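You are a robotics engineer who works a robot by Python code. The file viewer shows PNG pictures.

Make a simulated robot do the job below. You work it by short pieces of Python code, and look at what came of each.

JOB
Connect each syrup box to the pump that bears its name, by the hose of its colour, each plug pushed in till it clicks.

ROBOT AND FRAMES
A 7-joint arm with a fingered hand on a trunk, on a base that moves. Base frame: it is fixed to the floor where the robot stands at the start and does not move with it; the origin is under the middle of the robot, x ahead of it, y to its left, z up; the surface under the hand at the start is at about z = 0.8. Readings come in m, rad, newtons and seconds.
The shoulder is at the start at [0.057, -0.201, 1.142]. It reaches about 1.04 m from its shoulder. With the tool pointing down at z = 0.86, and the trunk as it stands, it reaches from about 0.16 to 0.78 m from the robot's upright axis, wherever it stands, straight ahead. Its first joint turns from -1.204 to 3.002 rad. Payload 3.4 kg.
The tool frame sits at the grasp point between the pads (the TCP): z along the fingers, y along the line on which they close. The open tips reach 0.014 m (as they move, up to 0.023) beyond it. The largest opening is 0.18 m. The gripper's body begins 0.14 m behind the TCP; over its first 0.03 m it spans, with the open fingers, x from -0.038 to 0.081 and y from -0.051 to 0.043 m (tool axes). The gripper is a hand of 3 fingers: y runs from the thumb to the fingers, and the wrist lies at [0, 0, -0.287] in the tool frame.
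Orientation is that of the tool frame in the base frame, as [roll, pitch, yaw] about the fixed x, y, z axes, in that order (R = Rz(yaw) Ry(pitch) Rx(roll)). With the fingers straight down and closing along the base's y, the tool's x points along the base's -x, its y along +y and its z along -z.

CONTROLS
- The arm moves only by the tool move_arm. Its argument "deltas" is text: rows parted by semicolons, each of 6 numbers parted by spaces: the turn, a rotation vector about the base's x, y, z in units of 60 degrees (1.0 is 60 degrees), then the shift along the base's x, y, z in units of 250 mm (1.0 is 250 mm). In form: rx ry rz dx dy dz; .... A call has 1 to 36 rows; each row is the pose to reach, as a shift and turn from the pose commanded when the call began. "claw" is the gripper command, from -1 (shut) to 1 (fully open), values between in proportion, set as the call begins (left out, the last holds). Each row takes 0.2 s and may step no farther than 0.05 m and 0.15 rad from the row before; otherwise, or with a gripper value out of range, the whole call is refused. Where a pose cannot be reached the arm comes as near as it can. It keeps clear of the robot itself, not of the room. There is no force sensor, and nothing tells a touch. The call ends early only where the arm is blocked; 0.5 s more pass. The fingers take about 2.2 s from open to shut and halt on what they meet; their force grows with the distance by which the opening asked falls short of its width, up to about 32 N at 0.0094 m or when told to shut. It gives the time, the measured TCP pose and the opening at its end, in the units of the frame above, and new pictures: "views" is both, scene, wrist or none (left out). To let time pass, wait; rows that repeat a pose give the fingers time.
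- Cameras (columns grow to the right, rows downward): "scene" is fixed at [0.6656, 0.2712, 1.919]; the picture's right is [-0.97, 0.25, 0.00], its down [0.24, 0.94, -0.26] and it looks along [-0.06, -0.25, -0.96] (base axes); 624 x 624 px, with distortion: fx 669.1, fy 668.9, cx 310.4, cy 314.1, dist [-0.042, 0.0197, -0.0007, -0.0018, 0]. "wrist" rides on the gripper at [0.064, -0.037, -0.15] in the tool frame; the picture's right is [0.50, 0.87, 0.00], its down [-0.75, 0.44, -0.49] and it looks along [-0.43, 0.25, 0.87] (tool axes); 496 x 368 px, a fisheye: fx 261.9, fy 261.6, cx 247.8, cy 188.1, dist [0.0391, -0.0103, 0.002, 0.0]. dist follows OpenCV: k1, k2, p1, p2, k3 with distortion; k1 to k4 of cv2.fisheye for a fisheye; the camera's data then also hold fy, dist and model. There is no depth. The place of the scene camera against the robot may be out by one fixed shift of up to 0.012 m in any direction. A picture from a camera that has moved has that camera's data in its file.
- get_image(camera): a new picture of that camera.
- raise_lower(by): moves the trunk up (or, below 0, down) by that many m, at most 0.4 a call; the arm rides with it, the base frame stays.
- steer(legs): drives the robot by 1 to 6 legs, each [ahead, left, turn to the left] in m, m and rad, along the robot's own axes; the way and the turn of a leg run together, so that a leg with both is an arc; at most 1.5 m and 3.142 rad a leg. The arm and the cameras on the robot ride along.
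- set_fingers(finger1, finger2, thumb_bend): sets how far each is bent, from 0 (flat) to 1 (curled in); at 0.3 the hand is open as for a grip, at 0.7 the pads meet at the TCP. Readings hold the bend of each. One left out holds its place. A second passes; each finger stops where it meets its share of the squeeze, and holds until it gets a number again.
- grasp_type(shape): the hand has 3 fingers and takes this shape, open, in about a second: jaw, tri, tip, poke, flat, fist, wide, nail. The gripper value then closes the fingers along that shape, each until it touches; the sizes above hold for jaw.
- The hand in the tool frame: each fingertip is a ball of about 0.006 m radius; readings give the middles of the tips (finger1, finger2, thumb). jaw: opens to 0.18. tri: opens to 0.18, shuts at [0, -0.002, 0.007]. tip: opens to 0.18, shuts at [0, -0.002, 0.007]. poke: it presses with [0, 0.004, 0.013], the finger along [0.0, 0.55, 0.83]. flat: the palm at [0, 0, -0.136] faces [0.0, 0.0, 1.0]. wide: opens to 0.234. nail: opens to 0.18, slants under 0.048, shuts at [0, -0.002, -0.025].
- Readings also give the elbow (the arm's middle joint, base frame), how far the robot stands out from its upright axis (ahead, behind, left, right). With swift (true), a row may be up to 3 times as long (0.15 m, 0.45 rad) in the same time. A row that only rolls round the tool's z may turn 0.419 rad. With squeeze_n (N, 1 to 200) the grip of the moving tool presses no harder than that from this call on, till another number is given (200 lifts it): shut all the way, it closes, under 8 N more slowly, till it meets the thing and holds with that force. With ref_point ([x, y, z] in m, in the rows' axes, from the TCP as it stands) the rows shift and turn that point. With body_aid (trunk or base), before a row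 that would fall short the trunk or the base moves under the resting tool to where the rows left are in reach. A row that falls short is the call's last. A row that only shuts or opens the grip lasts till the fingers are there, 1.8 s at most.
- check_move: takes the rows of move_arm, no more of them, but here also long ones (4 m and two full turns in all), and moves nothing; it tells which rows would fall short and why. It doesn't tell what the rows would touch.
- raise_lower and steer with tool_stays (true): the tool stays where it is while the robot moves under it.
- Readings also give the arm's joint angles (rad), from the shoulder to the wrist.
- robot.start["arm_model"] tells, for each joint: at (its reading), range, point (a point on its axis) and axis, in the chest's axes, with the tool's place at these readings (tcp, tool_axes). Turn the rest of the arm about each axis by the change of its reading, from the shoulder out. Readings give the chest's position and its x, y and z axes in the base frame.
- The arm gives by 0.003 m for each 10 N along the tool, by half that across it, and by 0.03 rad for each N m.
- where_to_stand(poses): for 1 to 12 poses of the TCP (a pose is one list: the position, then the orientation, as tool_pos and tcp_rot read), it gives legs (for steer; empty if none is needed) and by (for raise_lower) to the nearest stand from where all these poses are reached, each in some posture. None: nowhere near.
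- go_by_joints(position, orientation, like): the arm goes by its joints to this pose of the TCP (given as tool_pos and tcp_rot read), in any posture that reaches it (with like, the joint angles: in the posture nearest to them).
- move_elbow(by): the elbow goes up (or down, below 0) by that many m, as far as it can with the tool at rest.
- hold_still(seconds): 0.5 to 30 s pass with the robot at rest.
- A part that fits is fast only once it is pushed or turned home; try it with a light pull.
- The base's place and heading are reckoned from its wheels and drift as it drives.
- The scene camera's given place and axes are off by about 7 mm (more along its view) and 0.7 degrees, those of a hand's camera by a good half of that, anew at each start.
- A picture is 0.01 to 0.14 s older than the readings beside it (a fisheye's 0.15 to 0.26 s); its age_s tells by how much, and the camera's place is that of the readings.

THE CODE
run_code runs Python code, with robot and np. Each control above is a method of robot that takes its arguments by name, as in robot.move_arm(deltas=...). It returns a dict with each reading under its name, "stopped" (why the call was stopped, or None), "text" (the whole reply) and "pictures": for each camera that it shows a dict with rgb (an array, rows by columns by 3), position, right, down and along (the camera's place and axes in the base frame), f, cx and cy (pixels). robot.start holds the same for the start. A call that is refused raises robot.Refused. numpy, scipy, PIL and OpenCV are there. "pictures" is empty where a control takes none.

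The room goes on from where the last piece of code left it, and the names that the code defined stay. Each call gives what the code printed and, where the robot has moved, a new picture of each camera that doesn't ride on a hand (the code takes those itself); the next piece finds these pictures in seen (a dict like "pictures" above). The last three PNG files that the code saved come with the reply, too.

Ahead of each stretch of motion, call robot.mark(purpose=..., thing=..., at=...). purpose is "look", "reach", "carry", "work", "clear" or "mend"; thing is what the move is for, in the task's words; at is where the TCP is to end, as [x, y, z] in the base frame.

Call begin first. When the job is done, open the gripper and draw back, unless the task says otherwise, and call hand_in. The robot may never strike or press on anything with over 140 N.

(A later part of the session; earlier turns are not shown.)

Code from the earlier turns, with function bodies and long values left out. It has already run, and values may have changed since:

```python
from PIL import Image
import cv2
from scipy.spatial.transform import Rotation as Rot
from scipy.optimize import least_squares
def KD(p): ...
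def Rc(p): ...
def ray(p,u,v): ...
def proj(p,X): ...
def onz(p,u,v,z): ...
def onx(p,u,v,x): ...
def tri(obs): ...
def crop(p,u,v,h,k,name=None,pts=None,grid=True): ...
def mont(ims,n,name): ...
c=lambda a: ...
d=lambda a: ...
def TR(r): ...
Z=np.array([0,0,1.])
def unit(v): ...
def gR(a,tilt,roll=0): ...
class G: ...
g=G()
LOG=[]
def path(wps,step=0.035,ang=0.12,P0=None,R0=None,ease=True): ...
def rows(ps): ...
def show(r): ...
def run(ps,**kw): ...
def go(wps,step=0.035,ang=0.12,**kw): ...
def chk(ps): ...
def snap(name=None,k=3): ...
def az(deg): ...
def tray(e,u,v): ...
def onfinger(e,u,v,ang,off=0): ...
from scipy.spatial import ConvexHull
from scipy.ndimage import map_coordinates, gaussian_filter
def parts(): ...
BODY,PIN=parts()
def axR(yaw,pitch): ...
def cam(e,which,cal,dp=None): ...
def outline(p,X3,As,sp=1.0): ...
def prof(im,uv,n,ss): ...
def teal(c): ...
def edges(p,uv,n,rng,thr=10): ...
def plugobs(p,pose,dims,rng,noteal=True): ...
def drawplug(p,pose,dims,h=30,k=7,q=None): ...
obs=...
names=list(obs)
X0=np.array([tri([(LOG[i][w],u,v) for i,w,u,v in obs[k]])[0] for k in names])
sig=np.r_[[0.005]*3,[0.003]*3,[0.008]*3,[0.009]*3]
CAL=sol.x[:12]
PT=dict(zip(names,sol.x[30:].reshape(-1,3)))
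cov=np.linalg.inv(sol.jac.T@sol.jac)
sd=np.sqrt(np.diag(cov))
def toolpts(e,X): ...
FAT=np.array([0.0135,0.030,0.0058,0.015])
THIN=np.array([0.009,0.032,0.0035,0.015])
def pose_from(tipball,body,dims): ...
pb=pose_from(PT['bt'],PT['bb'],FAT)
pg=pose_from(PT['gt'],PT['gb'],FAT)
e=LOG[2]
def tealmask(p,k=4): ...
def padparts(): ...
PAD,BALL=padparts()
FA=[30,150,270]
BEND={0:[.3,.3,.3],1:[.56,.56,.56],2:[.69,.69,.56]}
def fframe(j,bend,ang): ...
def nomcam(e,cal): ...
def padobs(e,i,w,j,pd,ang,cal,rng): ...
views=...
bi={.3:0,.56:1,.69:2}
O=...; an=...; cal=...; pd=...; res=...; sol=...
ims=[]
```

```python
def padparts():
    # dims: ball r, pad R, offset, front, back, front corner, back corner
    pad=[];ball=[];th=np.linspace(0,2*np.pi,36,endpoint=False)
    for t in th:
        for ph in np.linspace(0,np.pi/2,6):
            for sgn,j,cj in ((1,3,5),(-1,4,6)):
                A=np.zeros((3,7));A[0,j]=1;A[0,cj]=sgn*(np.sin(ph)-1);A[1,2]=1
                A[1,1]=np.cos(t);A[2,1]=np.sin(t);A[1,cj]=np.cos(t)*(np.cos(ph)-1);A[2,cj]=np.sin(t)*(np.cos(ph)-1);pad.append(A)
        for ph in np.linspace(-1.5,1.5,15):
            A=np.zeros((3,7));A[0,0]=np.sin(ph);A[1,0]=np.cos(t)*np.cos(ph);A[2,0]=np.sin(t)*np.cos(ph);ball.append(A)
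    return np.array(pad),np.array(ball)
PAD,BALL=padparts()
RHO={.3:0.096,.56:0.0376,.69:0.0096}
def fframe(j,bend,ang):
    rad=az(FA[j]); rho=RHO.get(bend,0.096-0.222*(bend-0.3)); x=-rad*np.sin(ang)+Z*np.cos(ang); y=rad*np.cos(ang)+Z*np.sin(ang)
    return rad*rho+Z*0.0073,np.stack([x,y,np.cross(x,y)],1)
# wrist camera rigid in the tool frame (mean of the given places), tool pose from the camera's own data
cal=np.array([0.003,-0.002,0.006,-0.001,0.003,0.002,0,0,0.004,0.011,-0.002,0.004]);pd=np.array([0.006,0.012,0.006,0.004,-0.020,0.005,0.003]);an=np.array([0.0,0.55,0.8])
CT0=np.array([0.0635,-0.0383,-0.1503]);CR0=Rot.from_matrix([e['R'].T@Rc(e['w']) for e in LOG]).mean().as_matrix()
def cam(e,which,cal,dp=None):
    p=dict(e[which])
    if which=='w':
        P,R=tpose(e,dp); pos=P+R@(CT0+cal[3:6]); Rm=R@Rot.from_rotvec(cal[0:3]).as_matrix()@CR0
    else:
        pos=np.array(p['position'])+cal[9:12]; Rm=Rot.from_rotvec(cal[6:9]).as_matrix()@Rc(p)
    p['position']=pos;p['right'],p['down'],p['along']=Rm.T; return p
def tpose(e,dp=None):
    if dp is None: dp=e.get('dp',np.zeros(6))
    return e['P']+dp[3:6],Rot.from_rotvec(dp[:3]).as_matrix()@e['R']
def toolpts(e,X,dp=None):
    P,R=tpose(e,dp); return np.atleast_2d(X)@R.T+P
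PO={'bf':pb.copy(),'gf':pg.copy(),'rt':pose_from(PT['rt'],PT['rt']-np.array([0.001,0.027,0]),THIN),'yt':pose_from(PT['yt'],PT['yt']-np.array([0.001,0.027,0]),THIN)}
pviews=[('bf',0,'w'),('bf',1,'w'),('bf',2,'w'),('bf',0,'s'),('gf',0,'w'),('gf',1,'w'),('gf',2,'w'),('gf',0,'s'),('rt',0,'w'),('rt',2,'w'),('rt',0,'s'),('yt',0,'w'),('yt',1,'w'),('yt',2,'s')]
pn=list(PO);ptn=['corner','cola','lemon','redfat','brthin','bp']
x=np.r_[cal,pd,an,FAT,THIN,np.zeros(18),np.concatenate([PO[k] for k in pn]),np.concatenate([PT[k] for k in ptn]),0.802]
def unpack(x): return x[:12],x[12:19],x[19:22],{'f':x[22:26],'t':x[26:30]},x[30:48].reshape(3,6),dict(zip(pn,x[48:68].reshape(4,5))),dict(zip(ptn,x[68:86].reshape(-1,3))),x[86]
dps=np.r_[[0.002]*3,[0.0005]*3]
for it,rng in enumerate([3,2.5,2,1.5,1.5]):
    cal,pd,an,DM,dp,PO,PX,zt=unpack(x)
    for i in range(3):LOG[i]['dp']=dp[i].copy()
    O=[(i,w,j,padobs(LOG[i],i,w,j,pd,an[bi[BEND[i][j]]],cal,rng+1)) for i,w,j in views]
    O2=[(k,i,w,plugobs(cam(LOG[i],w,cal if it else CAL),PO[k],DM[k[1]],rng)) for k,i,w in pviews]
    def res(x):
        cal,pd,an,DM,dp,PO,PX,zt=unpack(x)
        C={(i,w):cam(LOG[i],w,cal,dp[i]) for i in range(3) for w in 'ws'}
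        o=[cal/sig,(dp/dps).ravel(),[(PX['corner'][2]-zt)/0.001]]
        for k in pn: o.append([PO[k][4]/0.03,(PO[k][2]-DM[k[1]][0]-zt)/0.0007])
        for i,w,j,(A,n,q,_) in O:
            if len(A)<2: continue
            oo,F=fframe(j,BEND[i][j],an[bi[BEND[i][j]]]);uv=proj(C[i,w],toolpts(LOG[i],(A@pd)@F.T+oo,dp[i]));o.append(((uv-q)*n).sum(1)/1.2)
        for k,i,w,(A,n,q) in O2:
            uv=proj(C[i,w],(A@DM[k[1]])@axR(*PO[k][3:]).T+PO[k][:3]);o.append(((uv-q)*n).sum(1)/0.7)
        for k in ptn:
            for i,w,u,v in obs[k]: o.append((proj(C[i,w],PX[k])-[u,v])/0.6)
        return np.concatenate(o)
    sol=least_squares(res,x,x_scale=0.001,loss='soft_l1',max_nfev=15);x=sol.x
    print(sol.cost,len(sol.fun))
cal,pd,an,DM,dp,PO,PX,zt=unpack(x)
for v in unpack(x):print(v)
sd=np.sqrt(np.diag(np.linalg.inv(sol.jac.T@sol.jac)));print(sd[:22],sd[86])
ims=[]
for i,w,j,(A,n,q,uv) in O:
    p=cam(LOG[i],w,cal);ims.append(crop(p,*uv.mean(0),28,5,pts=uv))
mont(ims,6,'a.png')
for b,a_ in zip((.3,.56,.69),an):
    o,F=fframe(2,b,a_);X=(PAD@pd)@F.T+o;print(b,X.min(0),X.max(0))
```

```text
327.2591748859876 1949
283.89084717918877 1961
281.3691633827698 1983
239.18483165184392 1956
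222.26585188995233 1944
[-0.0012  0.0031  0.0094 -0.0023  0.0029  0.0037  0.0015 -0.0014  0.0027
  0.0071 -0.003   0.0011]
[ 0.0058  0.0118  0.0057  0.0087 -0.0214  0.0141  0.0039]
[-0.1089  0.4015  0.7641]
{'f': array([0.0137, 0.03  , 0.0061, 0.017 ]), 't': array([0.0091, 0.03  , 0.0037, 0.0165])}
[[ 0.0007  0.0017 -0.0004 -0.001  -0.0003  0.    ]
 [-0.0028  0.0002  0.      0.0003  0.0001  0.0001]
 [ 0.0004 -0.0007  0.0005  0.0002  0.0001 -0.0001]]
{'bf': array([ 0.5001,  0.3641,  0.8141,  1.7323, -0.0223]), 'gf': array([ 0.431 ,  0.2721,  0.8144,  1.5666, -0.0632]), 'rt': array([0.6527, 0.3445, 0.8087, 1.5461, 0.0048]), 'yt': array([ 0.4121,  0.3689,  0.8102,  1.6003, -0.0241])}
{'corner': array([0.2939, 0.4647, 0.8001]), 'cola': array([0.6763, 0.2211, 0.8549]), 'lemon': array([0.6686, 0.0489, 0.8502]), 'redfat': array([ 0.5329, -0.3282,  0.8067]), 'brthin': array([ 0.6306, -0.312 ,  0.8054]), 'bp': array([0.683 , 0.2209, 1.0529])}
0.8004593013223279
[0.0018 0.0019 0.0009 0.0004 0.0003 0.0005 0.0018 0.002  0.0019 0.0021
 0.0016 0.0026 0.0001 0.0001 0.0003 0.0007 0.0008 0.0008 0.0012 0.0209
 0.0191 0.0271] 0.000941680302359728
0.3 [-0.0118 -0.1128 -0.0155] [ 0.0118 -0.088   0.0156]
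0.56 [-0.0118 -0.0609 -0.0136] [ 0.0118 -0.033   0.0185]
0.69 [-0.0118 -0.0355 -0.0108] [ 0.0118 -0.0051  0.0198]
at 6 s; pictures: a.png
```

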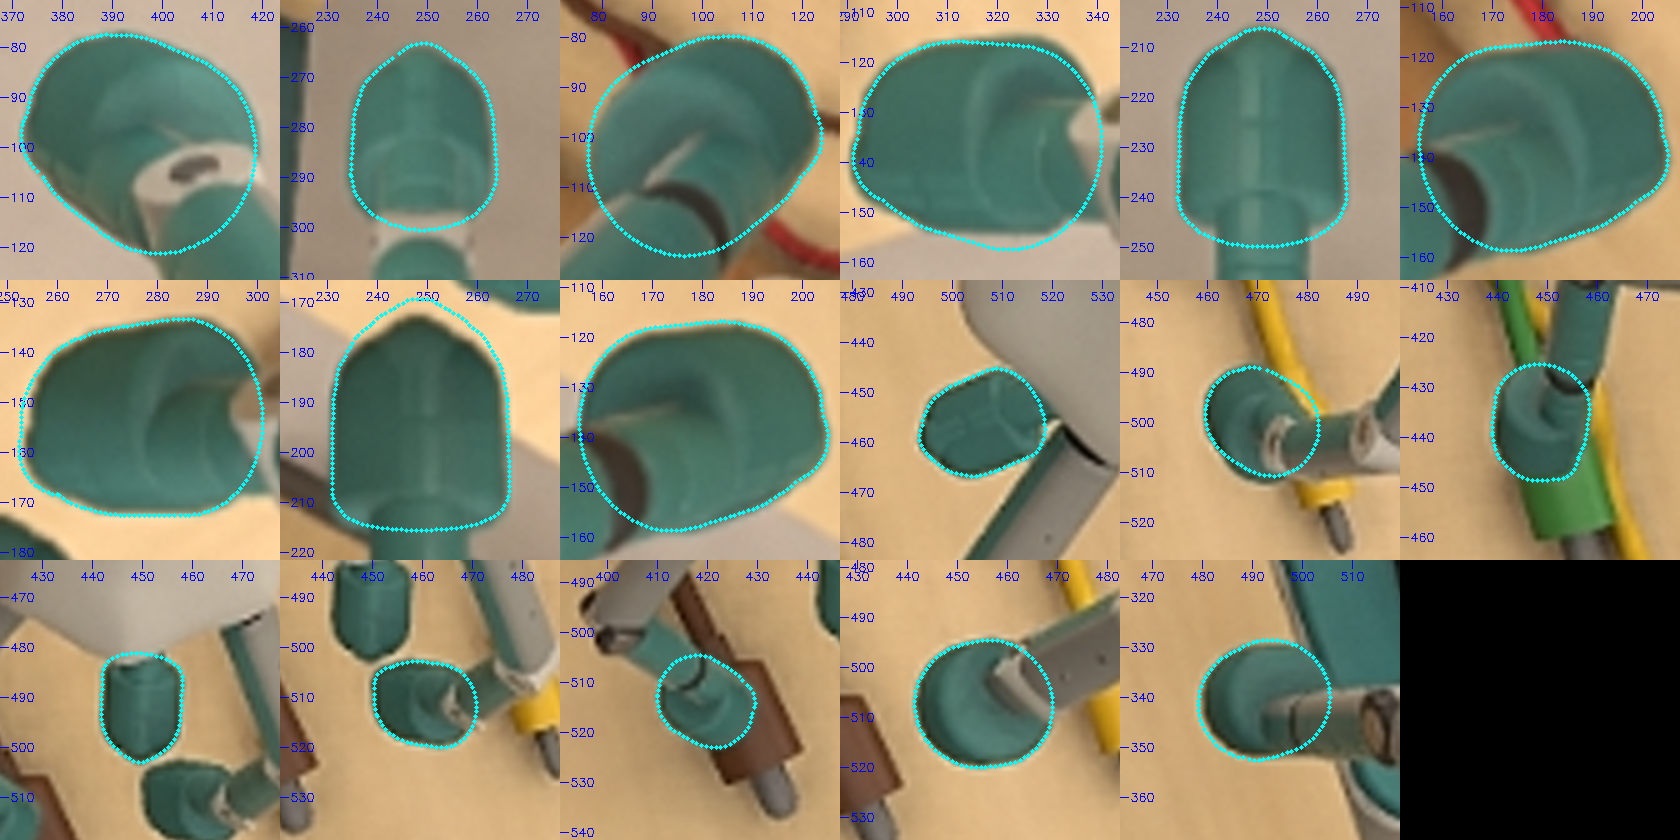

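```python
CAL=cal.copy();FAT=DM['f'].copy();THIN=DM['t'].copy();ZT=0.8005
r=robot.set_fingers(finger1=1.0,finger2=0.56);g.last=r;show(r)
e=snap('w.png')
mont([crop(e['s'],*proj(cam(e,'s',CAL),e['P']),60,8)],1,'a.png')
```

```text
t 7.8 P [0.4776 0.3296 0.8971] err mm [-4.0848 -1.4089  0.863 ] rot err [ 0.0048  0.     -0.007 ] stop None 
  bend [0.89, 0.56, 0.56] tips [[-0.0361, -0.0213, -0.0331], [-0.0328, 0.0193, 0.0075], [0.0004, -0.0378, 0.0073]] w 0.0415 
  q [1.733, -0.01, -1.578, 1.698, 1.592, -1.086, -1.545] elbow [0.4392, -0.1648, 1.1568]
snap 3
at 8 s; pictures: scene, w.png, a.png
```

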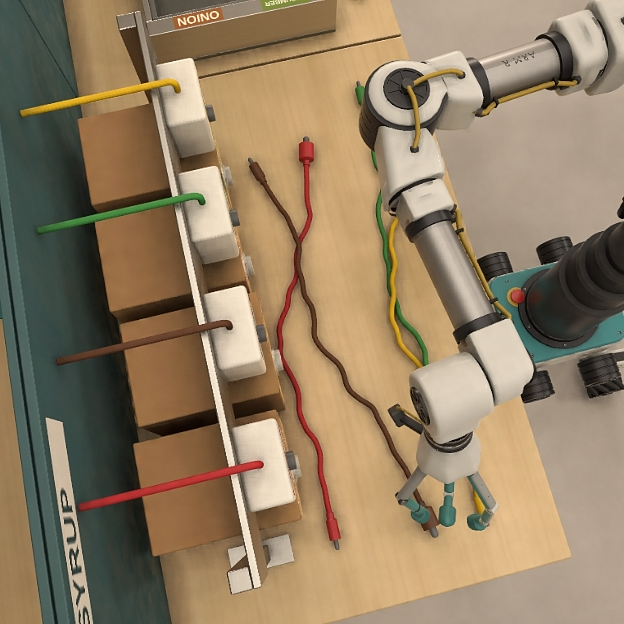

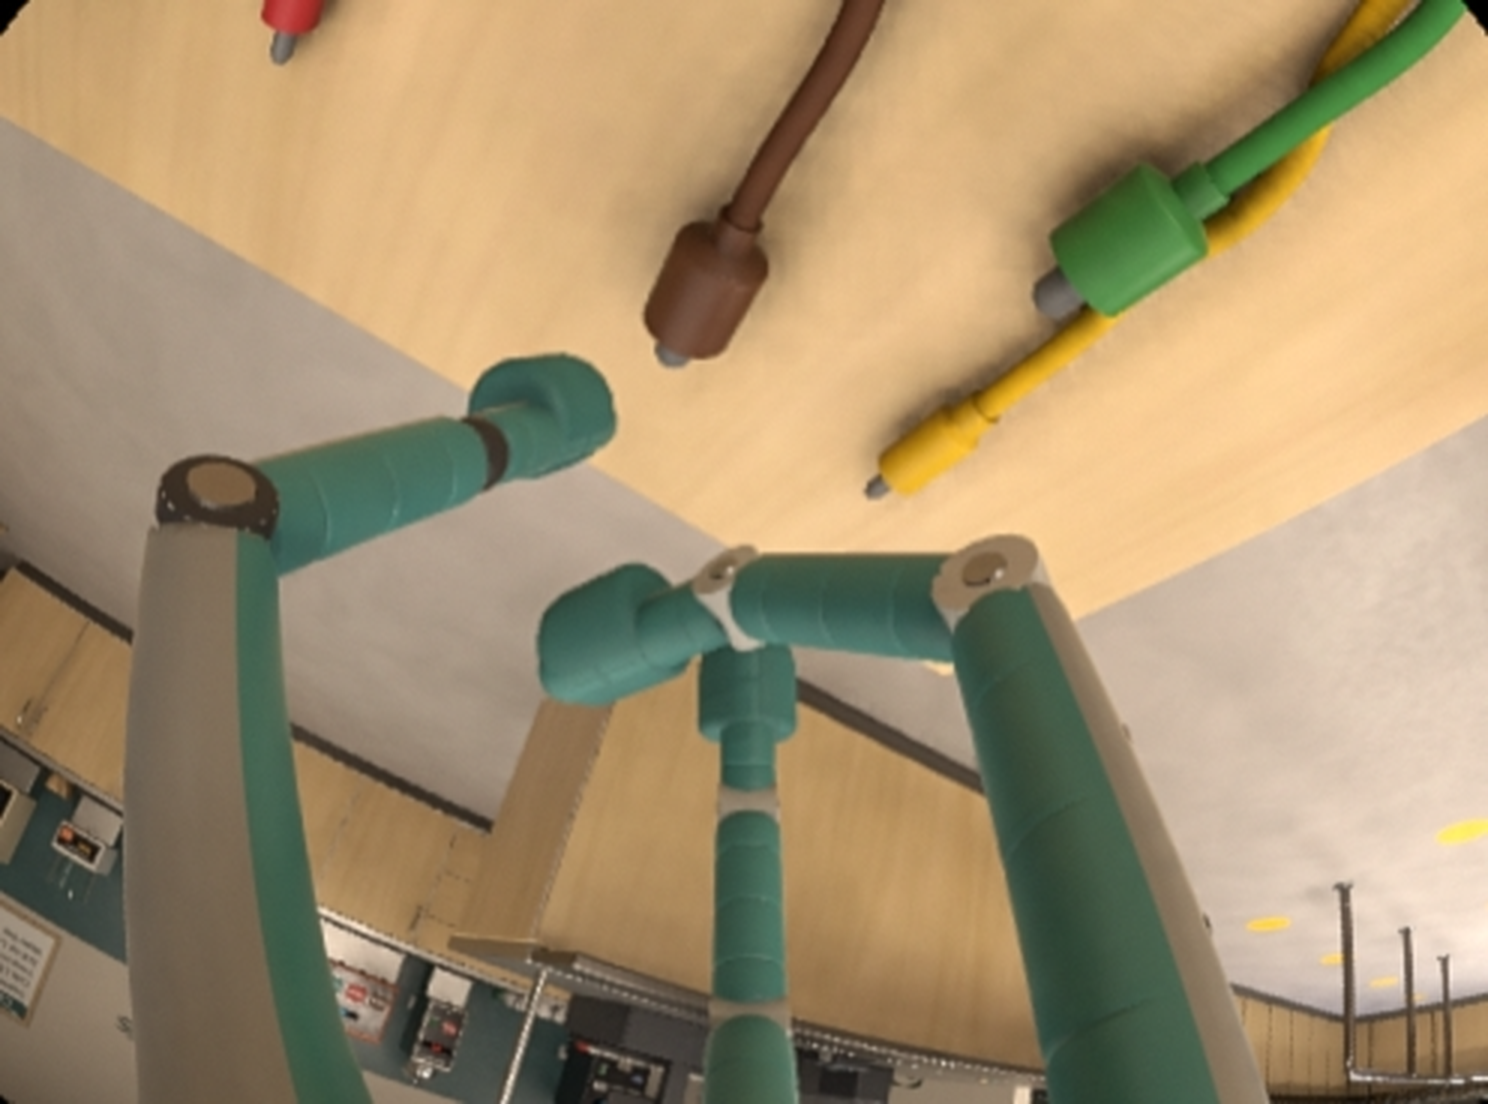

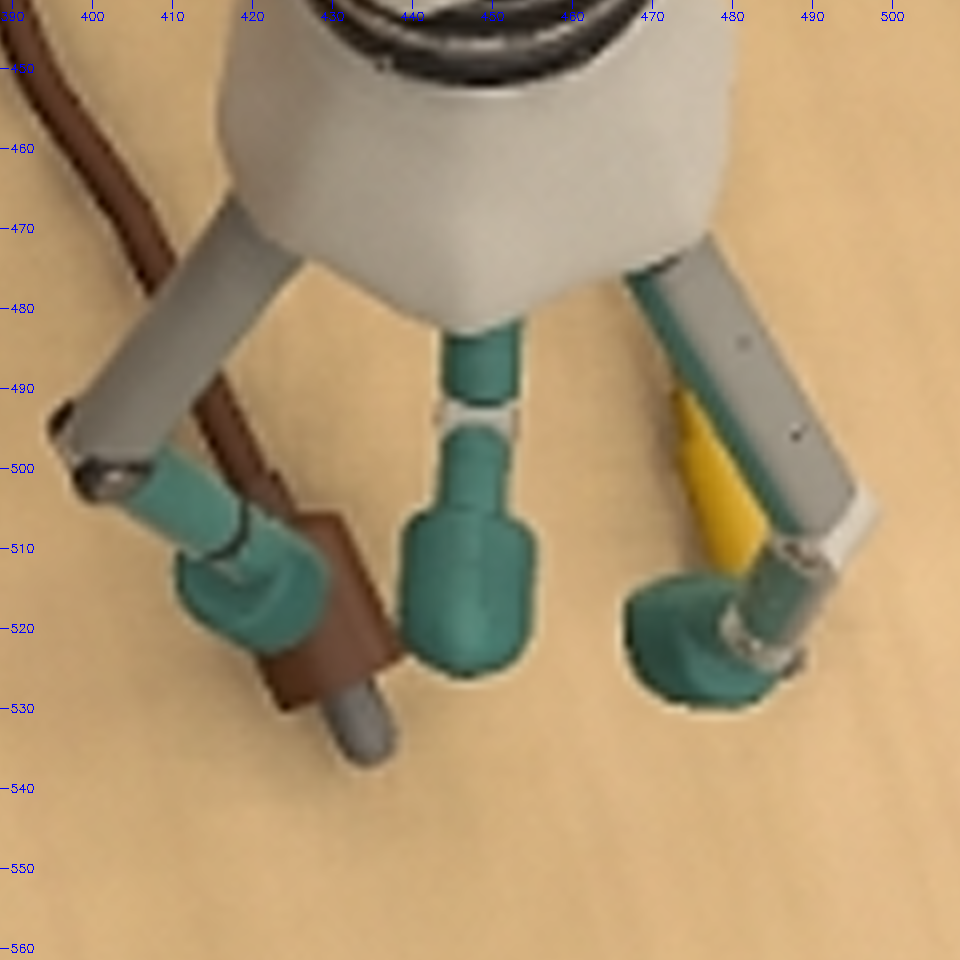

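```python
g.P=g.P+np.array([-0.0036,-0.0016,0.0006])
RZ=Rot.from_euler('z',-30,degrees=True).as_matrix()
FW=az(210)
def hR(a,tilt=20,roll=0): return gR(a,tilt,roll)@RZ
PIN_F=FW*0.0125+Z*0.0075; PIN_T=FW*0.010+Z*0.0075
pb=PO['bf'].copy(); a0=az(np.degrees(pb[3])); cg=pb[:3]-a0*0.017; cg[2]=ZT+0.0137
Rg=hR(a0,20); tcp=cg-Rg@PIN_F; print(cg,tcp)
r=go([(tcp+[0,0,0.028],Rg)],step=0.02)
e=snap('w.png')
p=cam(e,'w',CAL);A,n,q=plugobs(p,pb,FAT,2.5)
mont([drawplug(p,pb,FAT,50,7,q),crop(e['s'],*proj(cam(e,'s',CAL),e['P']),50,7)],2,'a.png')
```

```text
[0.5028 0.3473 0.8142] [0.5051 0.3332 0.817 ]
t 9.6 P [0.5067 0.334  0.8445] err mm [ 1.5913  0.8221 -0.4724] rot err [0.0064 0.0023 0.0005] stop None 
  bend [1.0, 0.56, 0.56] tips [[-0.0386, -0.0219, -0.0692], [-0.0328, 0.0193, 0.0075], [0.0004, -0.0378, 0.0073]] w 0.0721 
  q [1.7, -0.126, -1.628, 1.489, 1.62, -1.162, -2.224] elbow [0.4342, -0.1216, 1.1396]
snap 4
at 10 s; pictures: scene, w.png, a.png
```

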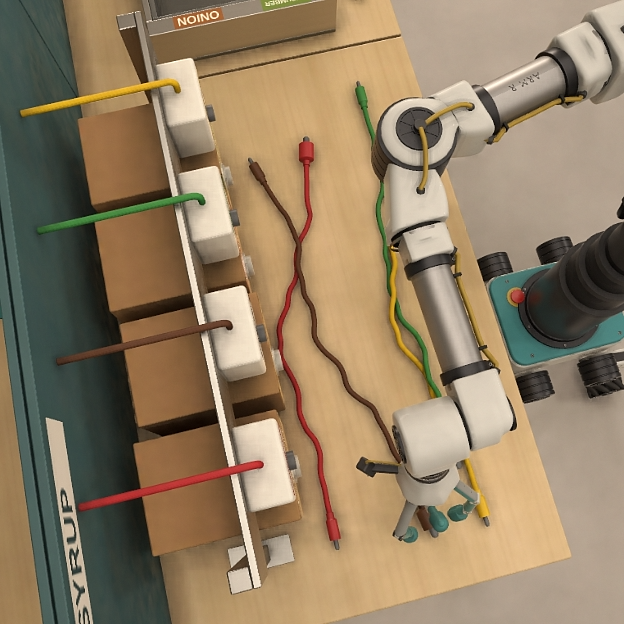

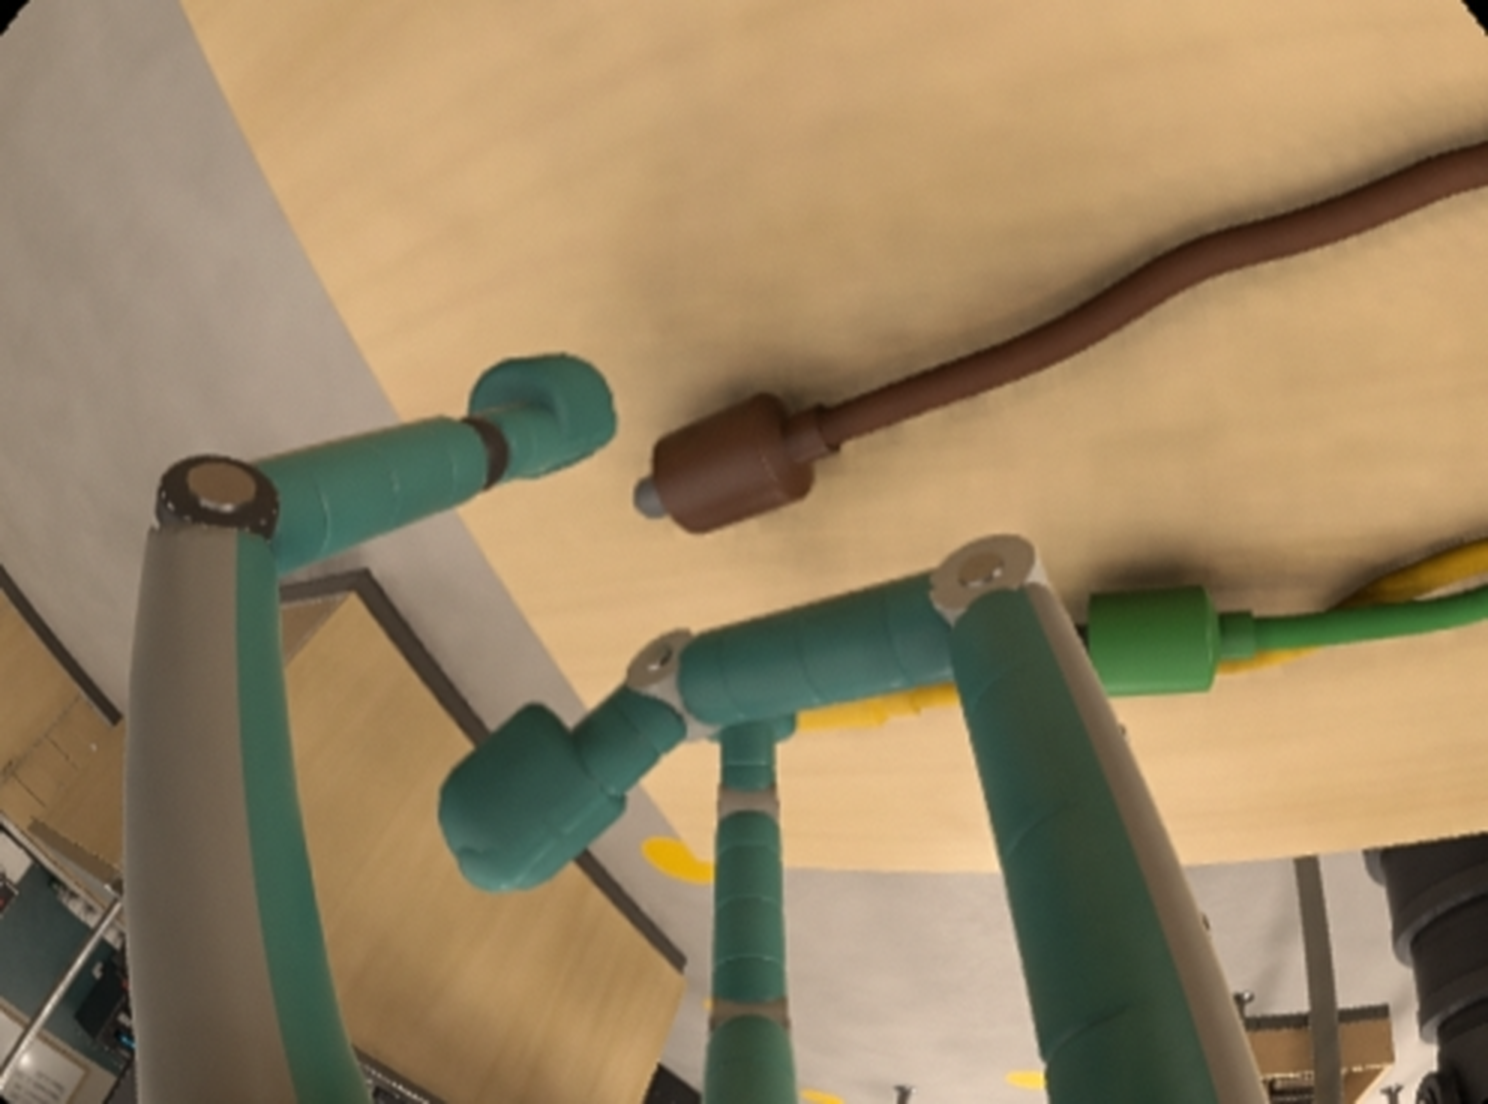

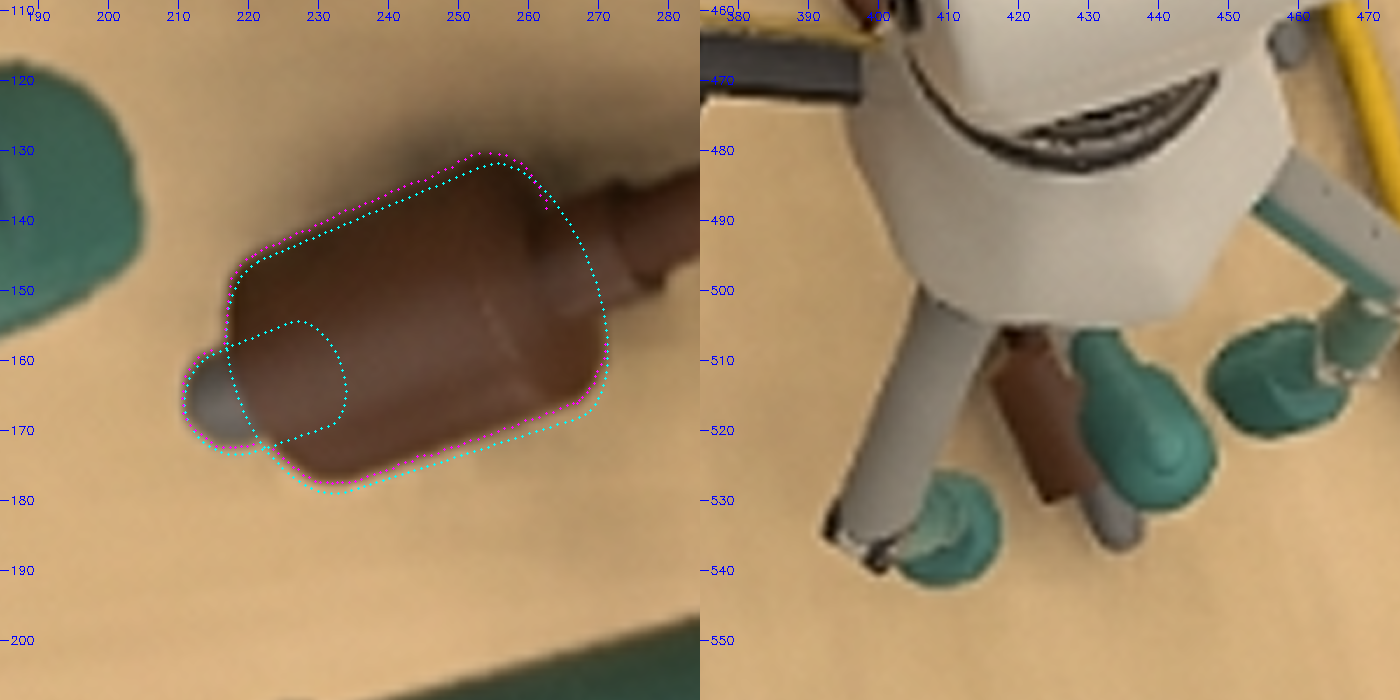

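```python
def fitplug(cams,pose,dims,prior=None,rngs=(4,3,2,1.5,1.5),noteal=True,wts=None):
    pose=np.array(pose,float);p0=pose.copy()
    for rng in rngs:
        O=[plugobs(p,pose,dims,rng,noteal) for p in cams]
        def res(x):
            o=[((proj(p,(A@dims)@axR(*x[3:]).T+x[:3])-q)*n).sum(1)/(0.6 if wts is None else wts[j]) for j,(p,(A,n,q)) in enumerate(zip(cams,O)) if len(A)>1]
            o.append((x-p0)/np.array([.05,.05,.05,1,1]))
            if prior: o.append(np.array(prior(x)))
            return np.concatenate(o)
        sol=least_squares(res,pose,x_scale=[.001]*3+[.03]*2,loss='cauchy');pose=sol.x
    print('fit',pose[:3],np.degrees(pose[3:]),'n',[len(o[0]) for o in O],'rms',np.sqrt(np.mean(sol.fun**2)).round(2))
    return pose,[drawplug(p,pose,dims,45 if p['model']=='fisheye' else 21,7 if p['model']=='fisheye' else 15,o[2]) for p,o in zip(cams,O)]
ontable=lambda dims:(lambda x:[(x[2]-0.015*np.sin(x[4])-ZT-dims[0])/0.0002,x[4]/0.01])
pb,ims=fitplug([cam(e,'w',CAL)],pb,FAT,ontable(FAT))
a0=az(np.degrees(pb[3])); cg=pb[:3]-a0*0.017; cg[2]=ZT+0.0139
bias=e['P']-g.P
Rg=hR(a0,20); tcp=cg-Rg@PIN_F-bias*[1,1,0.5]
r=go([(tcp,Rg)],step=0.008)
e=snap()
pb2,ims=fitplug([cam(e,'w',CAL)],pb,FAT,ontable(FAT))
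def intool(e,pose,back=0.017):
    P,R=tpose(e);a=axR(*pose[3:])[:,0];c=(pose[:3]-a*back-P)@R;at=a@R;L=np.cross(Z,FW)
    print('in tool: fwd %.4f lat %.4f z %.4f | yaw %.1f tilt %.1f'%(c@FW,c@L,c[2],np.degrees(np.arcsin(at@L)),np.degrees(np.arctan2(at[2],at@FW))))
    return (pose[:3]-P)@R,at
intool(e,pb2)
mont(ims,1,'a.png')
```

```text
fit [0.5007 0.3645 0.8133] [99.8009 -0.0612] n [147] rms 0.55
t 11.2 P [0.5061 0.3343 0.8165] err mm [ 1.6959  1.4773 -0.9087] rot err [0.0065 0.0037 0.0003] stop None 
  bend [1.0, 0.56, 0.56] tips [[-0.0386, -0.0219, -0.0692], [-0.0328, 0.0193, 0.0075], [0.0004, -0.0378, 0.0073]] w 0.0721 
  q [1.655, -0.127, -1.658, 1.478, 1.585, -1.134, -2.239] elbow [0.4351, -0.1189, 1.119]
snap 5
fit [0.5014 0.3653 0.8141] [99.6899 -0.5514] n [155] rms 0.39
in tool: fwd 0.0126 lat 0.0006 z 0.0071 | yaw 0.1 tilt 21.0
at 11 s; pictures: scene, a.png
```

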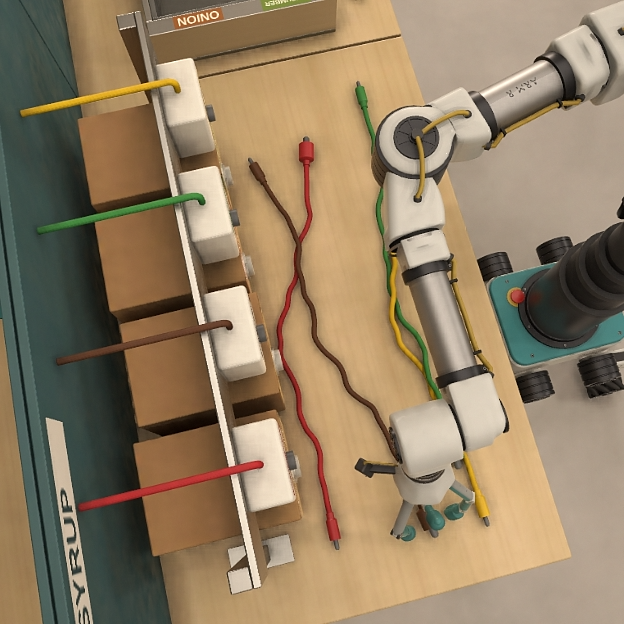

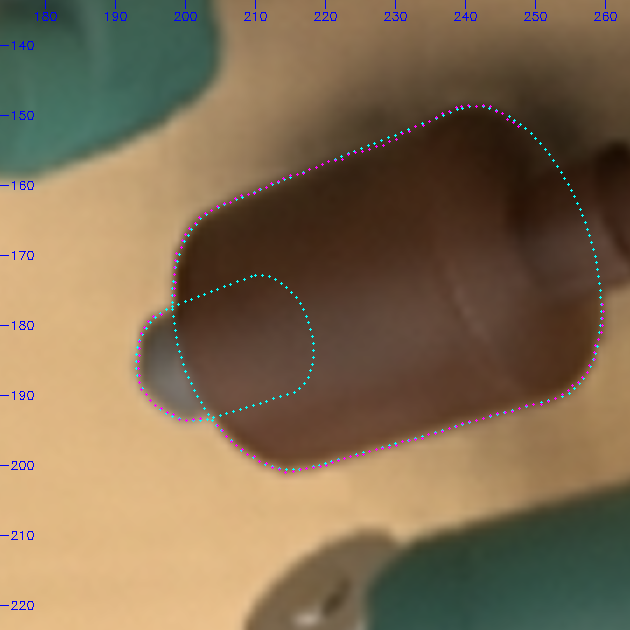

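```python
r=robot.set_fingers(finger2=0.68,thumb_bend=0.68);g.last=r;show(r);print(r['text'])
e=snap('w.png')
pb3,ims=fitplug([cam(e,'w',CAL)],pb2,FAT)
intool(e,pb3)
mont(ims,1,'a.png')
```

```text
t 12.5 P [0.5072 0.3349 0.8178] err mm [2.7959 2.0773 0.3913] rot err [ 0.0082  0.0002 -0.0009] stop None 
  bend [1.0, 0.6, 0.69] tips [[-0.0386, -0.0219, -0.0692], [-0.0181, 0.0209, 0.0121], [0.0001, -0.0078, 0.0055]] w 0.071 
  q [1.656, -0.126, -1.656, 1.48, 1.585, -1.134, -2.239] elbow [0.4365, -0.1193, 1.1216]
time: 12.5
tool_pos: [0.5072, 0.3349, 0.8178]
tcp_rot: [-2.956, 0.307, -0.848]
grip_width: 0.071
shape: fingers
bend: [1.0, 0.6, 0.69]
fingertips: [[-0.0386, -0.0219, -0.0692], [-0.0181, 0.0209, 0.0121], [0.0001, -0.0078, 0.0055]]
joint angles: [1.656, -0.126, -1.656, 1.48, 1.585, -1.134, -2.239]
elbow: [0.4365, -0.1193, 1.1216]
trunk travel left (down, up): [-0.25, 0.292]
robot x, y, heading: [-0.0, 0.0013, 0.003]
stands out: [0.611, 0.255, 0.361, 0.268]
chest position: [0.0412, -0.0005, 1.1426]
chest axes: [[0.9917, 0.0001, -0.1288], [0.0, 1.0, 0.0008], [0.1288, -0.0007, 0.9917]]
snap 6
fit [0.4899 0.3826 0.7964] [95.4621  2.5852] n [38] rms 1.0
in tool: fwd 0.0232 lat -0.0103 z 0.0323 | yaw 4.3 tilt 17.9
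at 13 s; pictures: scene, w.png, a.png
```

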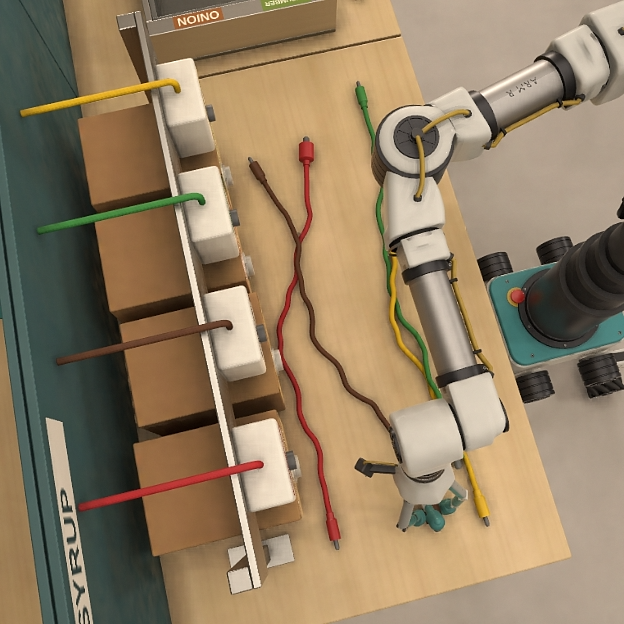

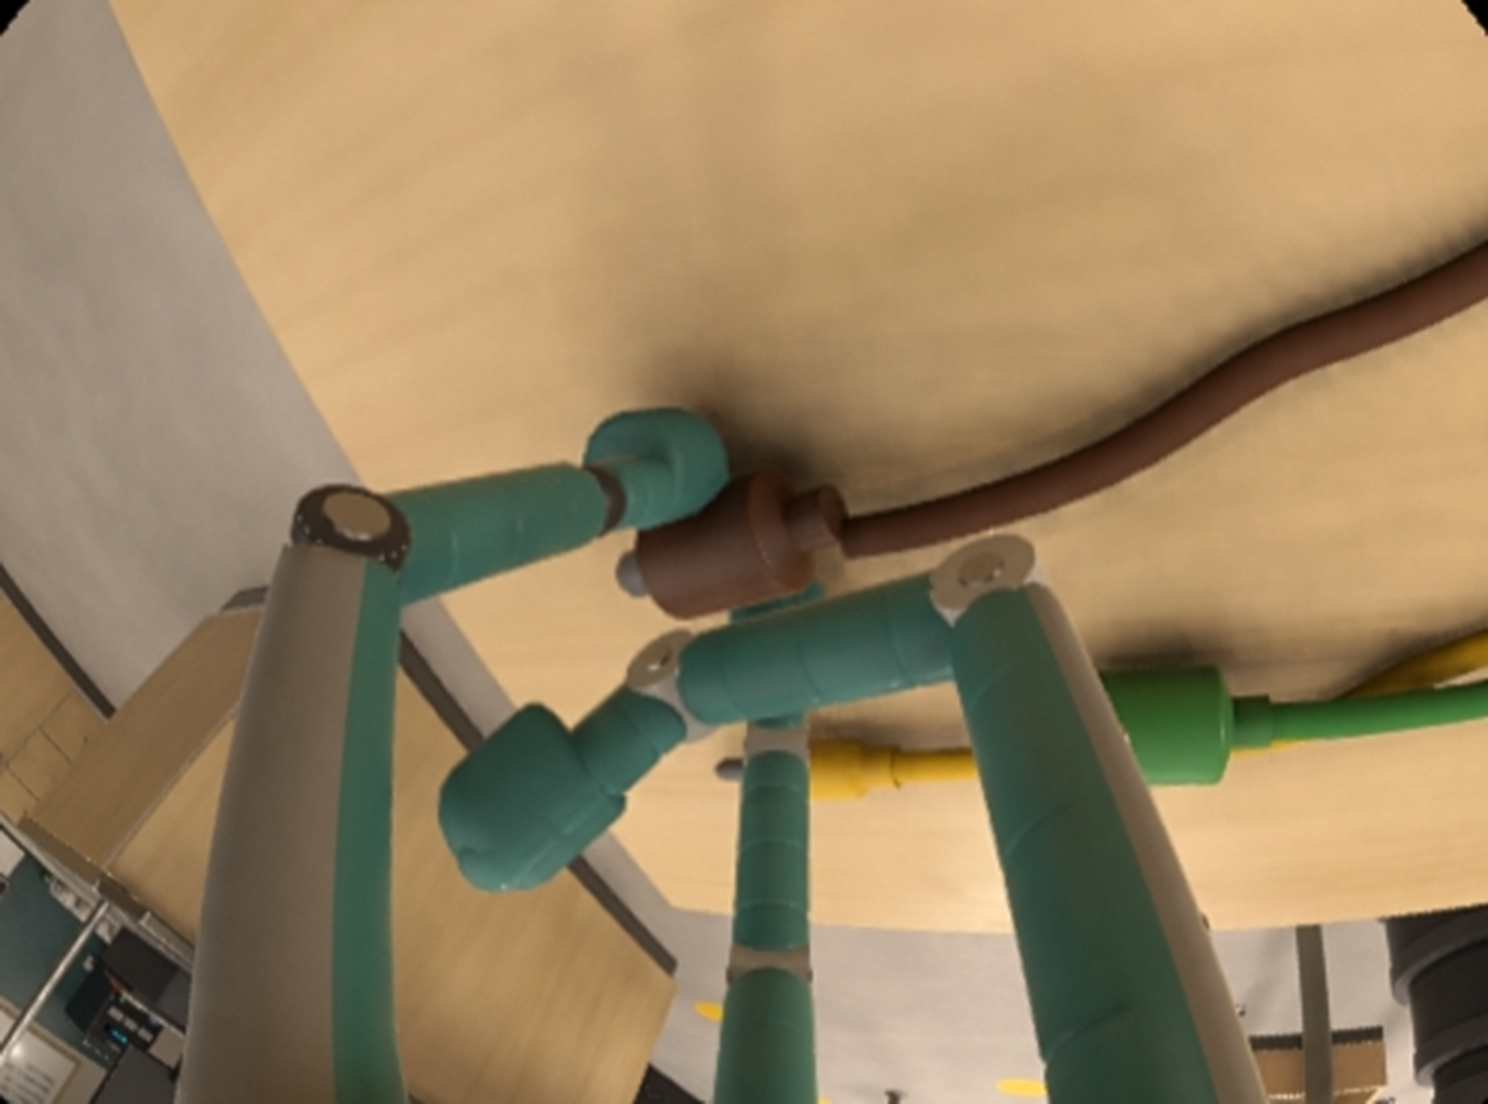

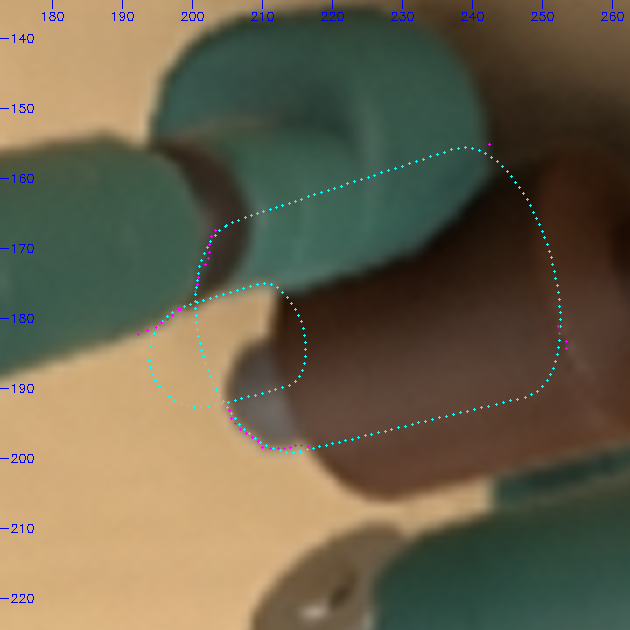

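```python
def fromtool(e,c,at):
    P,R=tpose(e);a=R@at;return np.r_[P+R@c,np.arctan2(a[1],a[0]),np.arcsin(a[2])]
LAT=np.cross(Z,FW)
def guess(e,fwd,lat,z,yaw=0,tilt=20,back=0.017):
    at=(FW*np.cos(np.radians(tilt))+Z*np.sin(np.radians(tilt)))*np.cos(np.radians(yaw))+LAT*np.sin(np.radians(yaw))
    return fromtool(e,FW*fwd+LAT*lat+Z*z+at*back,at)
for t in e['tips']: print(t@FW,t@LAT,t[2])
pb3,ims=fitplug([cam(e,'w',CAL)],guess(e,0.006,-0.007,0.007),FAT,rngs=(5,4,3,2,2,1.5,1.5))
intool(e,pb3)
o=crop(e['w'],250,180,55,9);o=np.clip((o/255.)**0.6*280,0,255).astype(np.uint8)
Image.fromarray(o).save('b.png')
mont(ims+[drawplug(cam(e,'s',CAL),pb3,FAT,21,15)],2,'a.png')
```

```text
0.04437858058607933 -0.00033404365712079995 -0.0692
0.0052250598084983375 -0.027149930939094766 0.0121
0.003813397459621557 0.006804998149518621 0.0055
fit [0.4952 0.3601 0.8135] [98.5836 -1.0618] n [105] rms 0.54
in tool: fwd 0.0078 lat -0.0079 z 0.0071 | yaw 1.2 tilt 21.5
at 13 s; pictures: b.png, a.png
```

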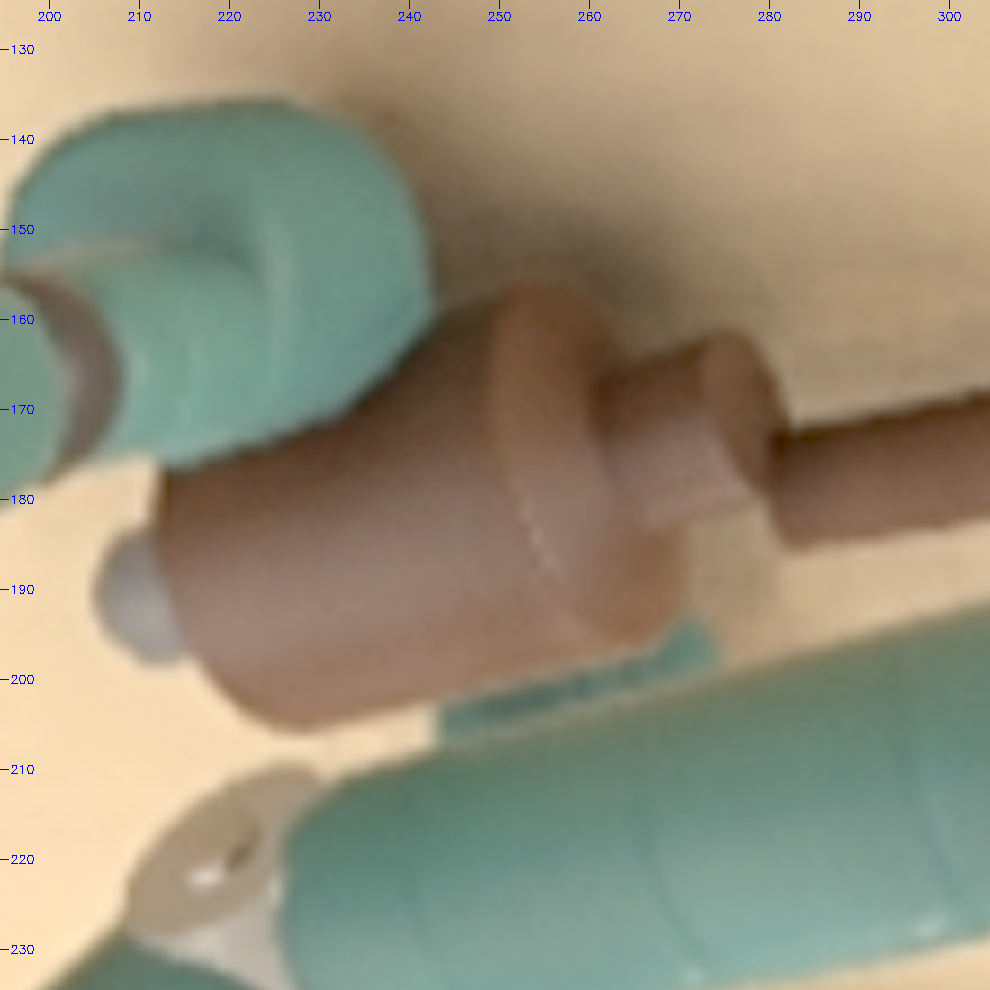

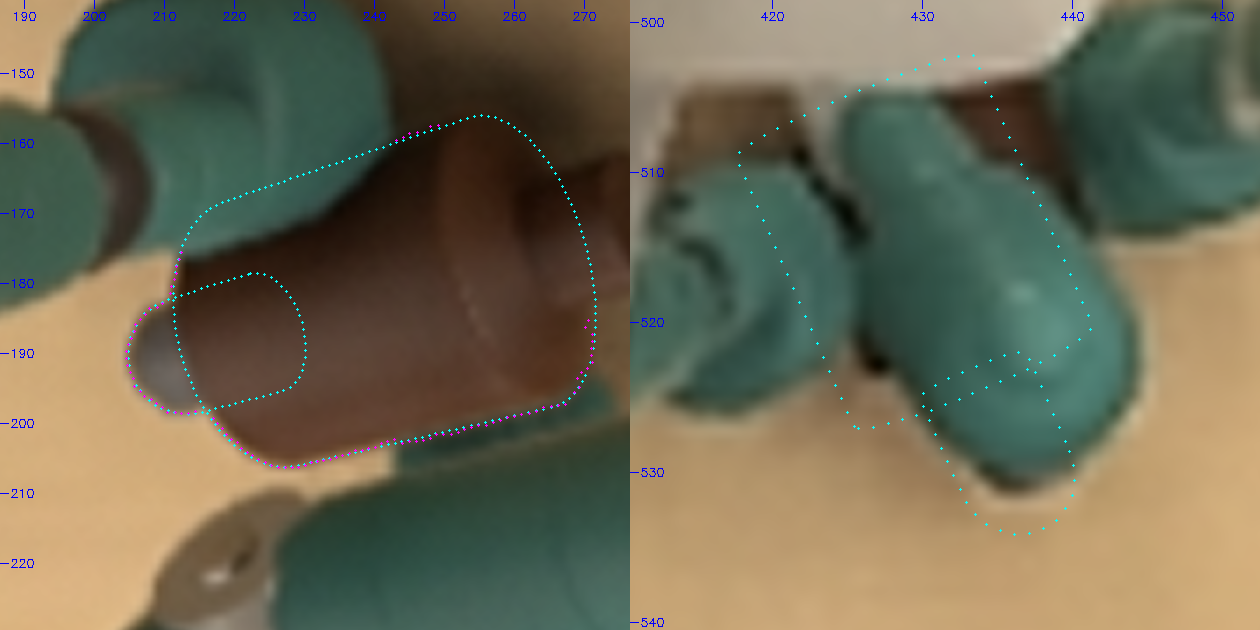

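```python
e=snap('w.png');print(e['w']['age_s'],LOG[-2]['w']['age_s'])
pb3,ims=fitplug([cam(e,'w',CAL)],guess(e,0.005,-0.010,0.007),FAT,rngs=(5,4,3,2,2,1.5,1.5))
intool(e,pb3)
mont(ims+[drawplug(cam(e,'s',CAL),pb3,FAT,21,15)],2,'a.png')
```

```text
snap 7
0.227 0.253
fit [0.493  0.3591 0.8129] [93.5677  0.0382] n [120] rms 0.87
in tool: fwd 0.0071 lat -0.0117 z 0.0079 | yaw 6.2 tilt 20.4
at 13 s; pictures: w.png, a.png
```

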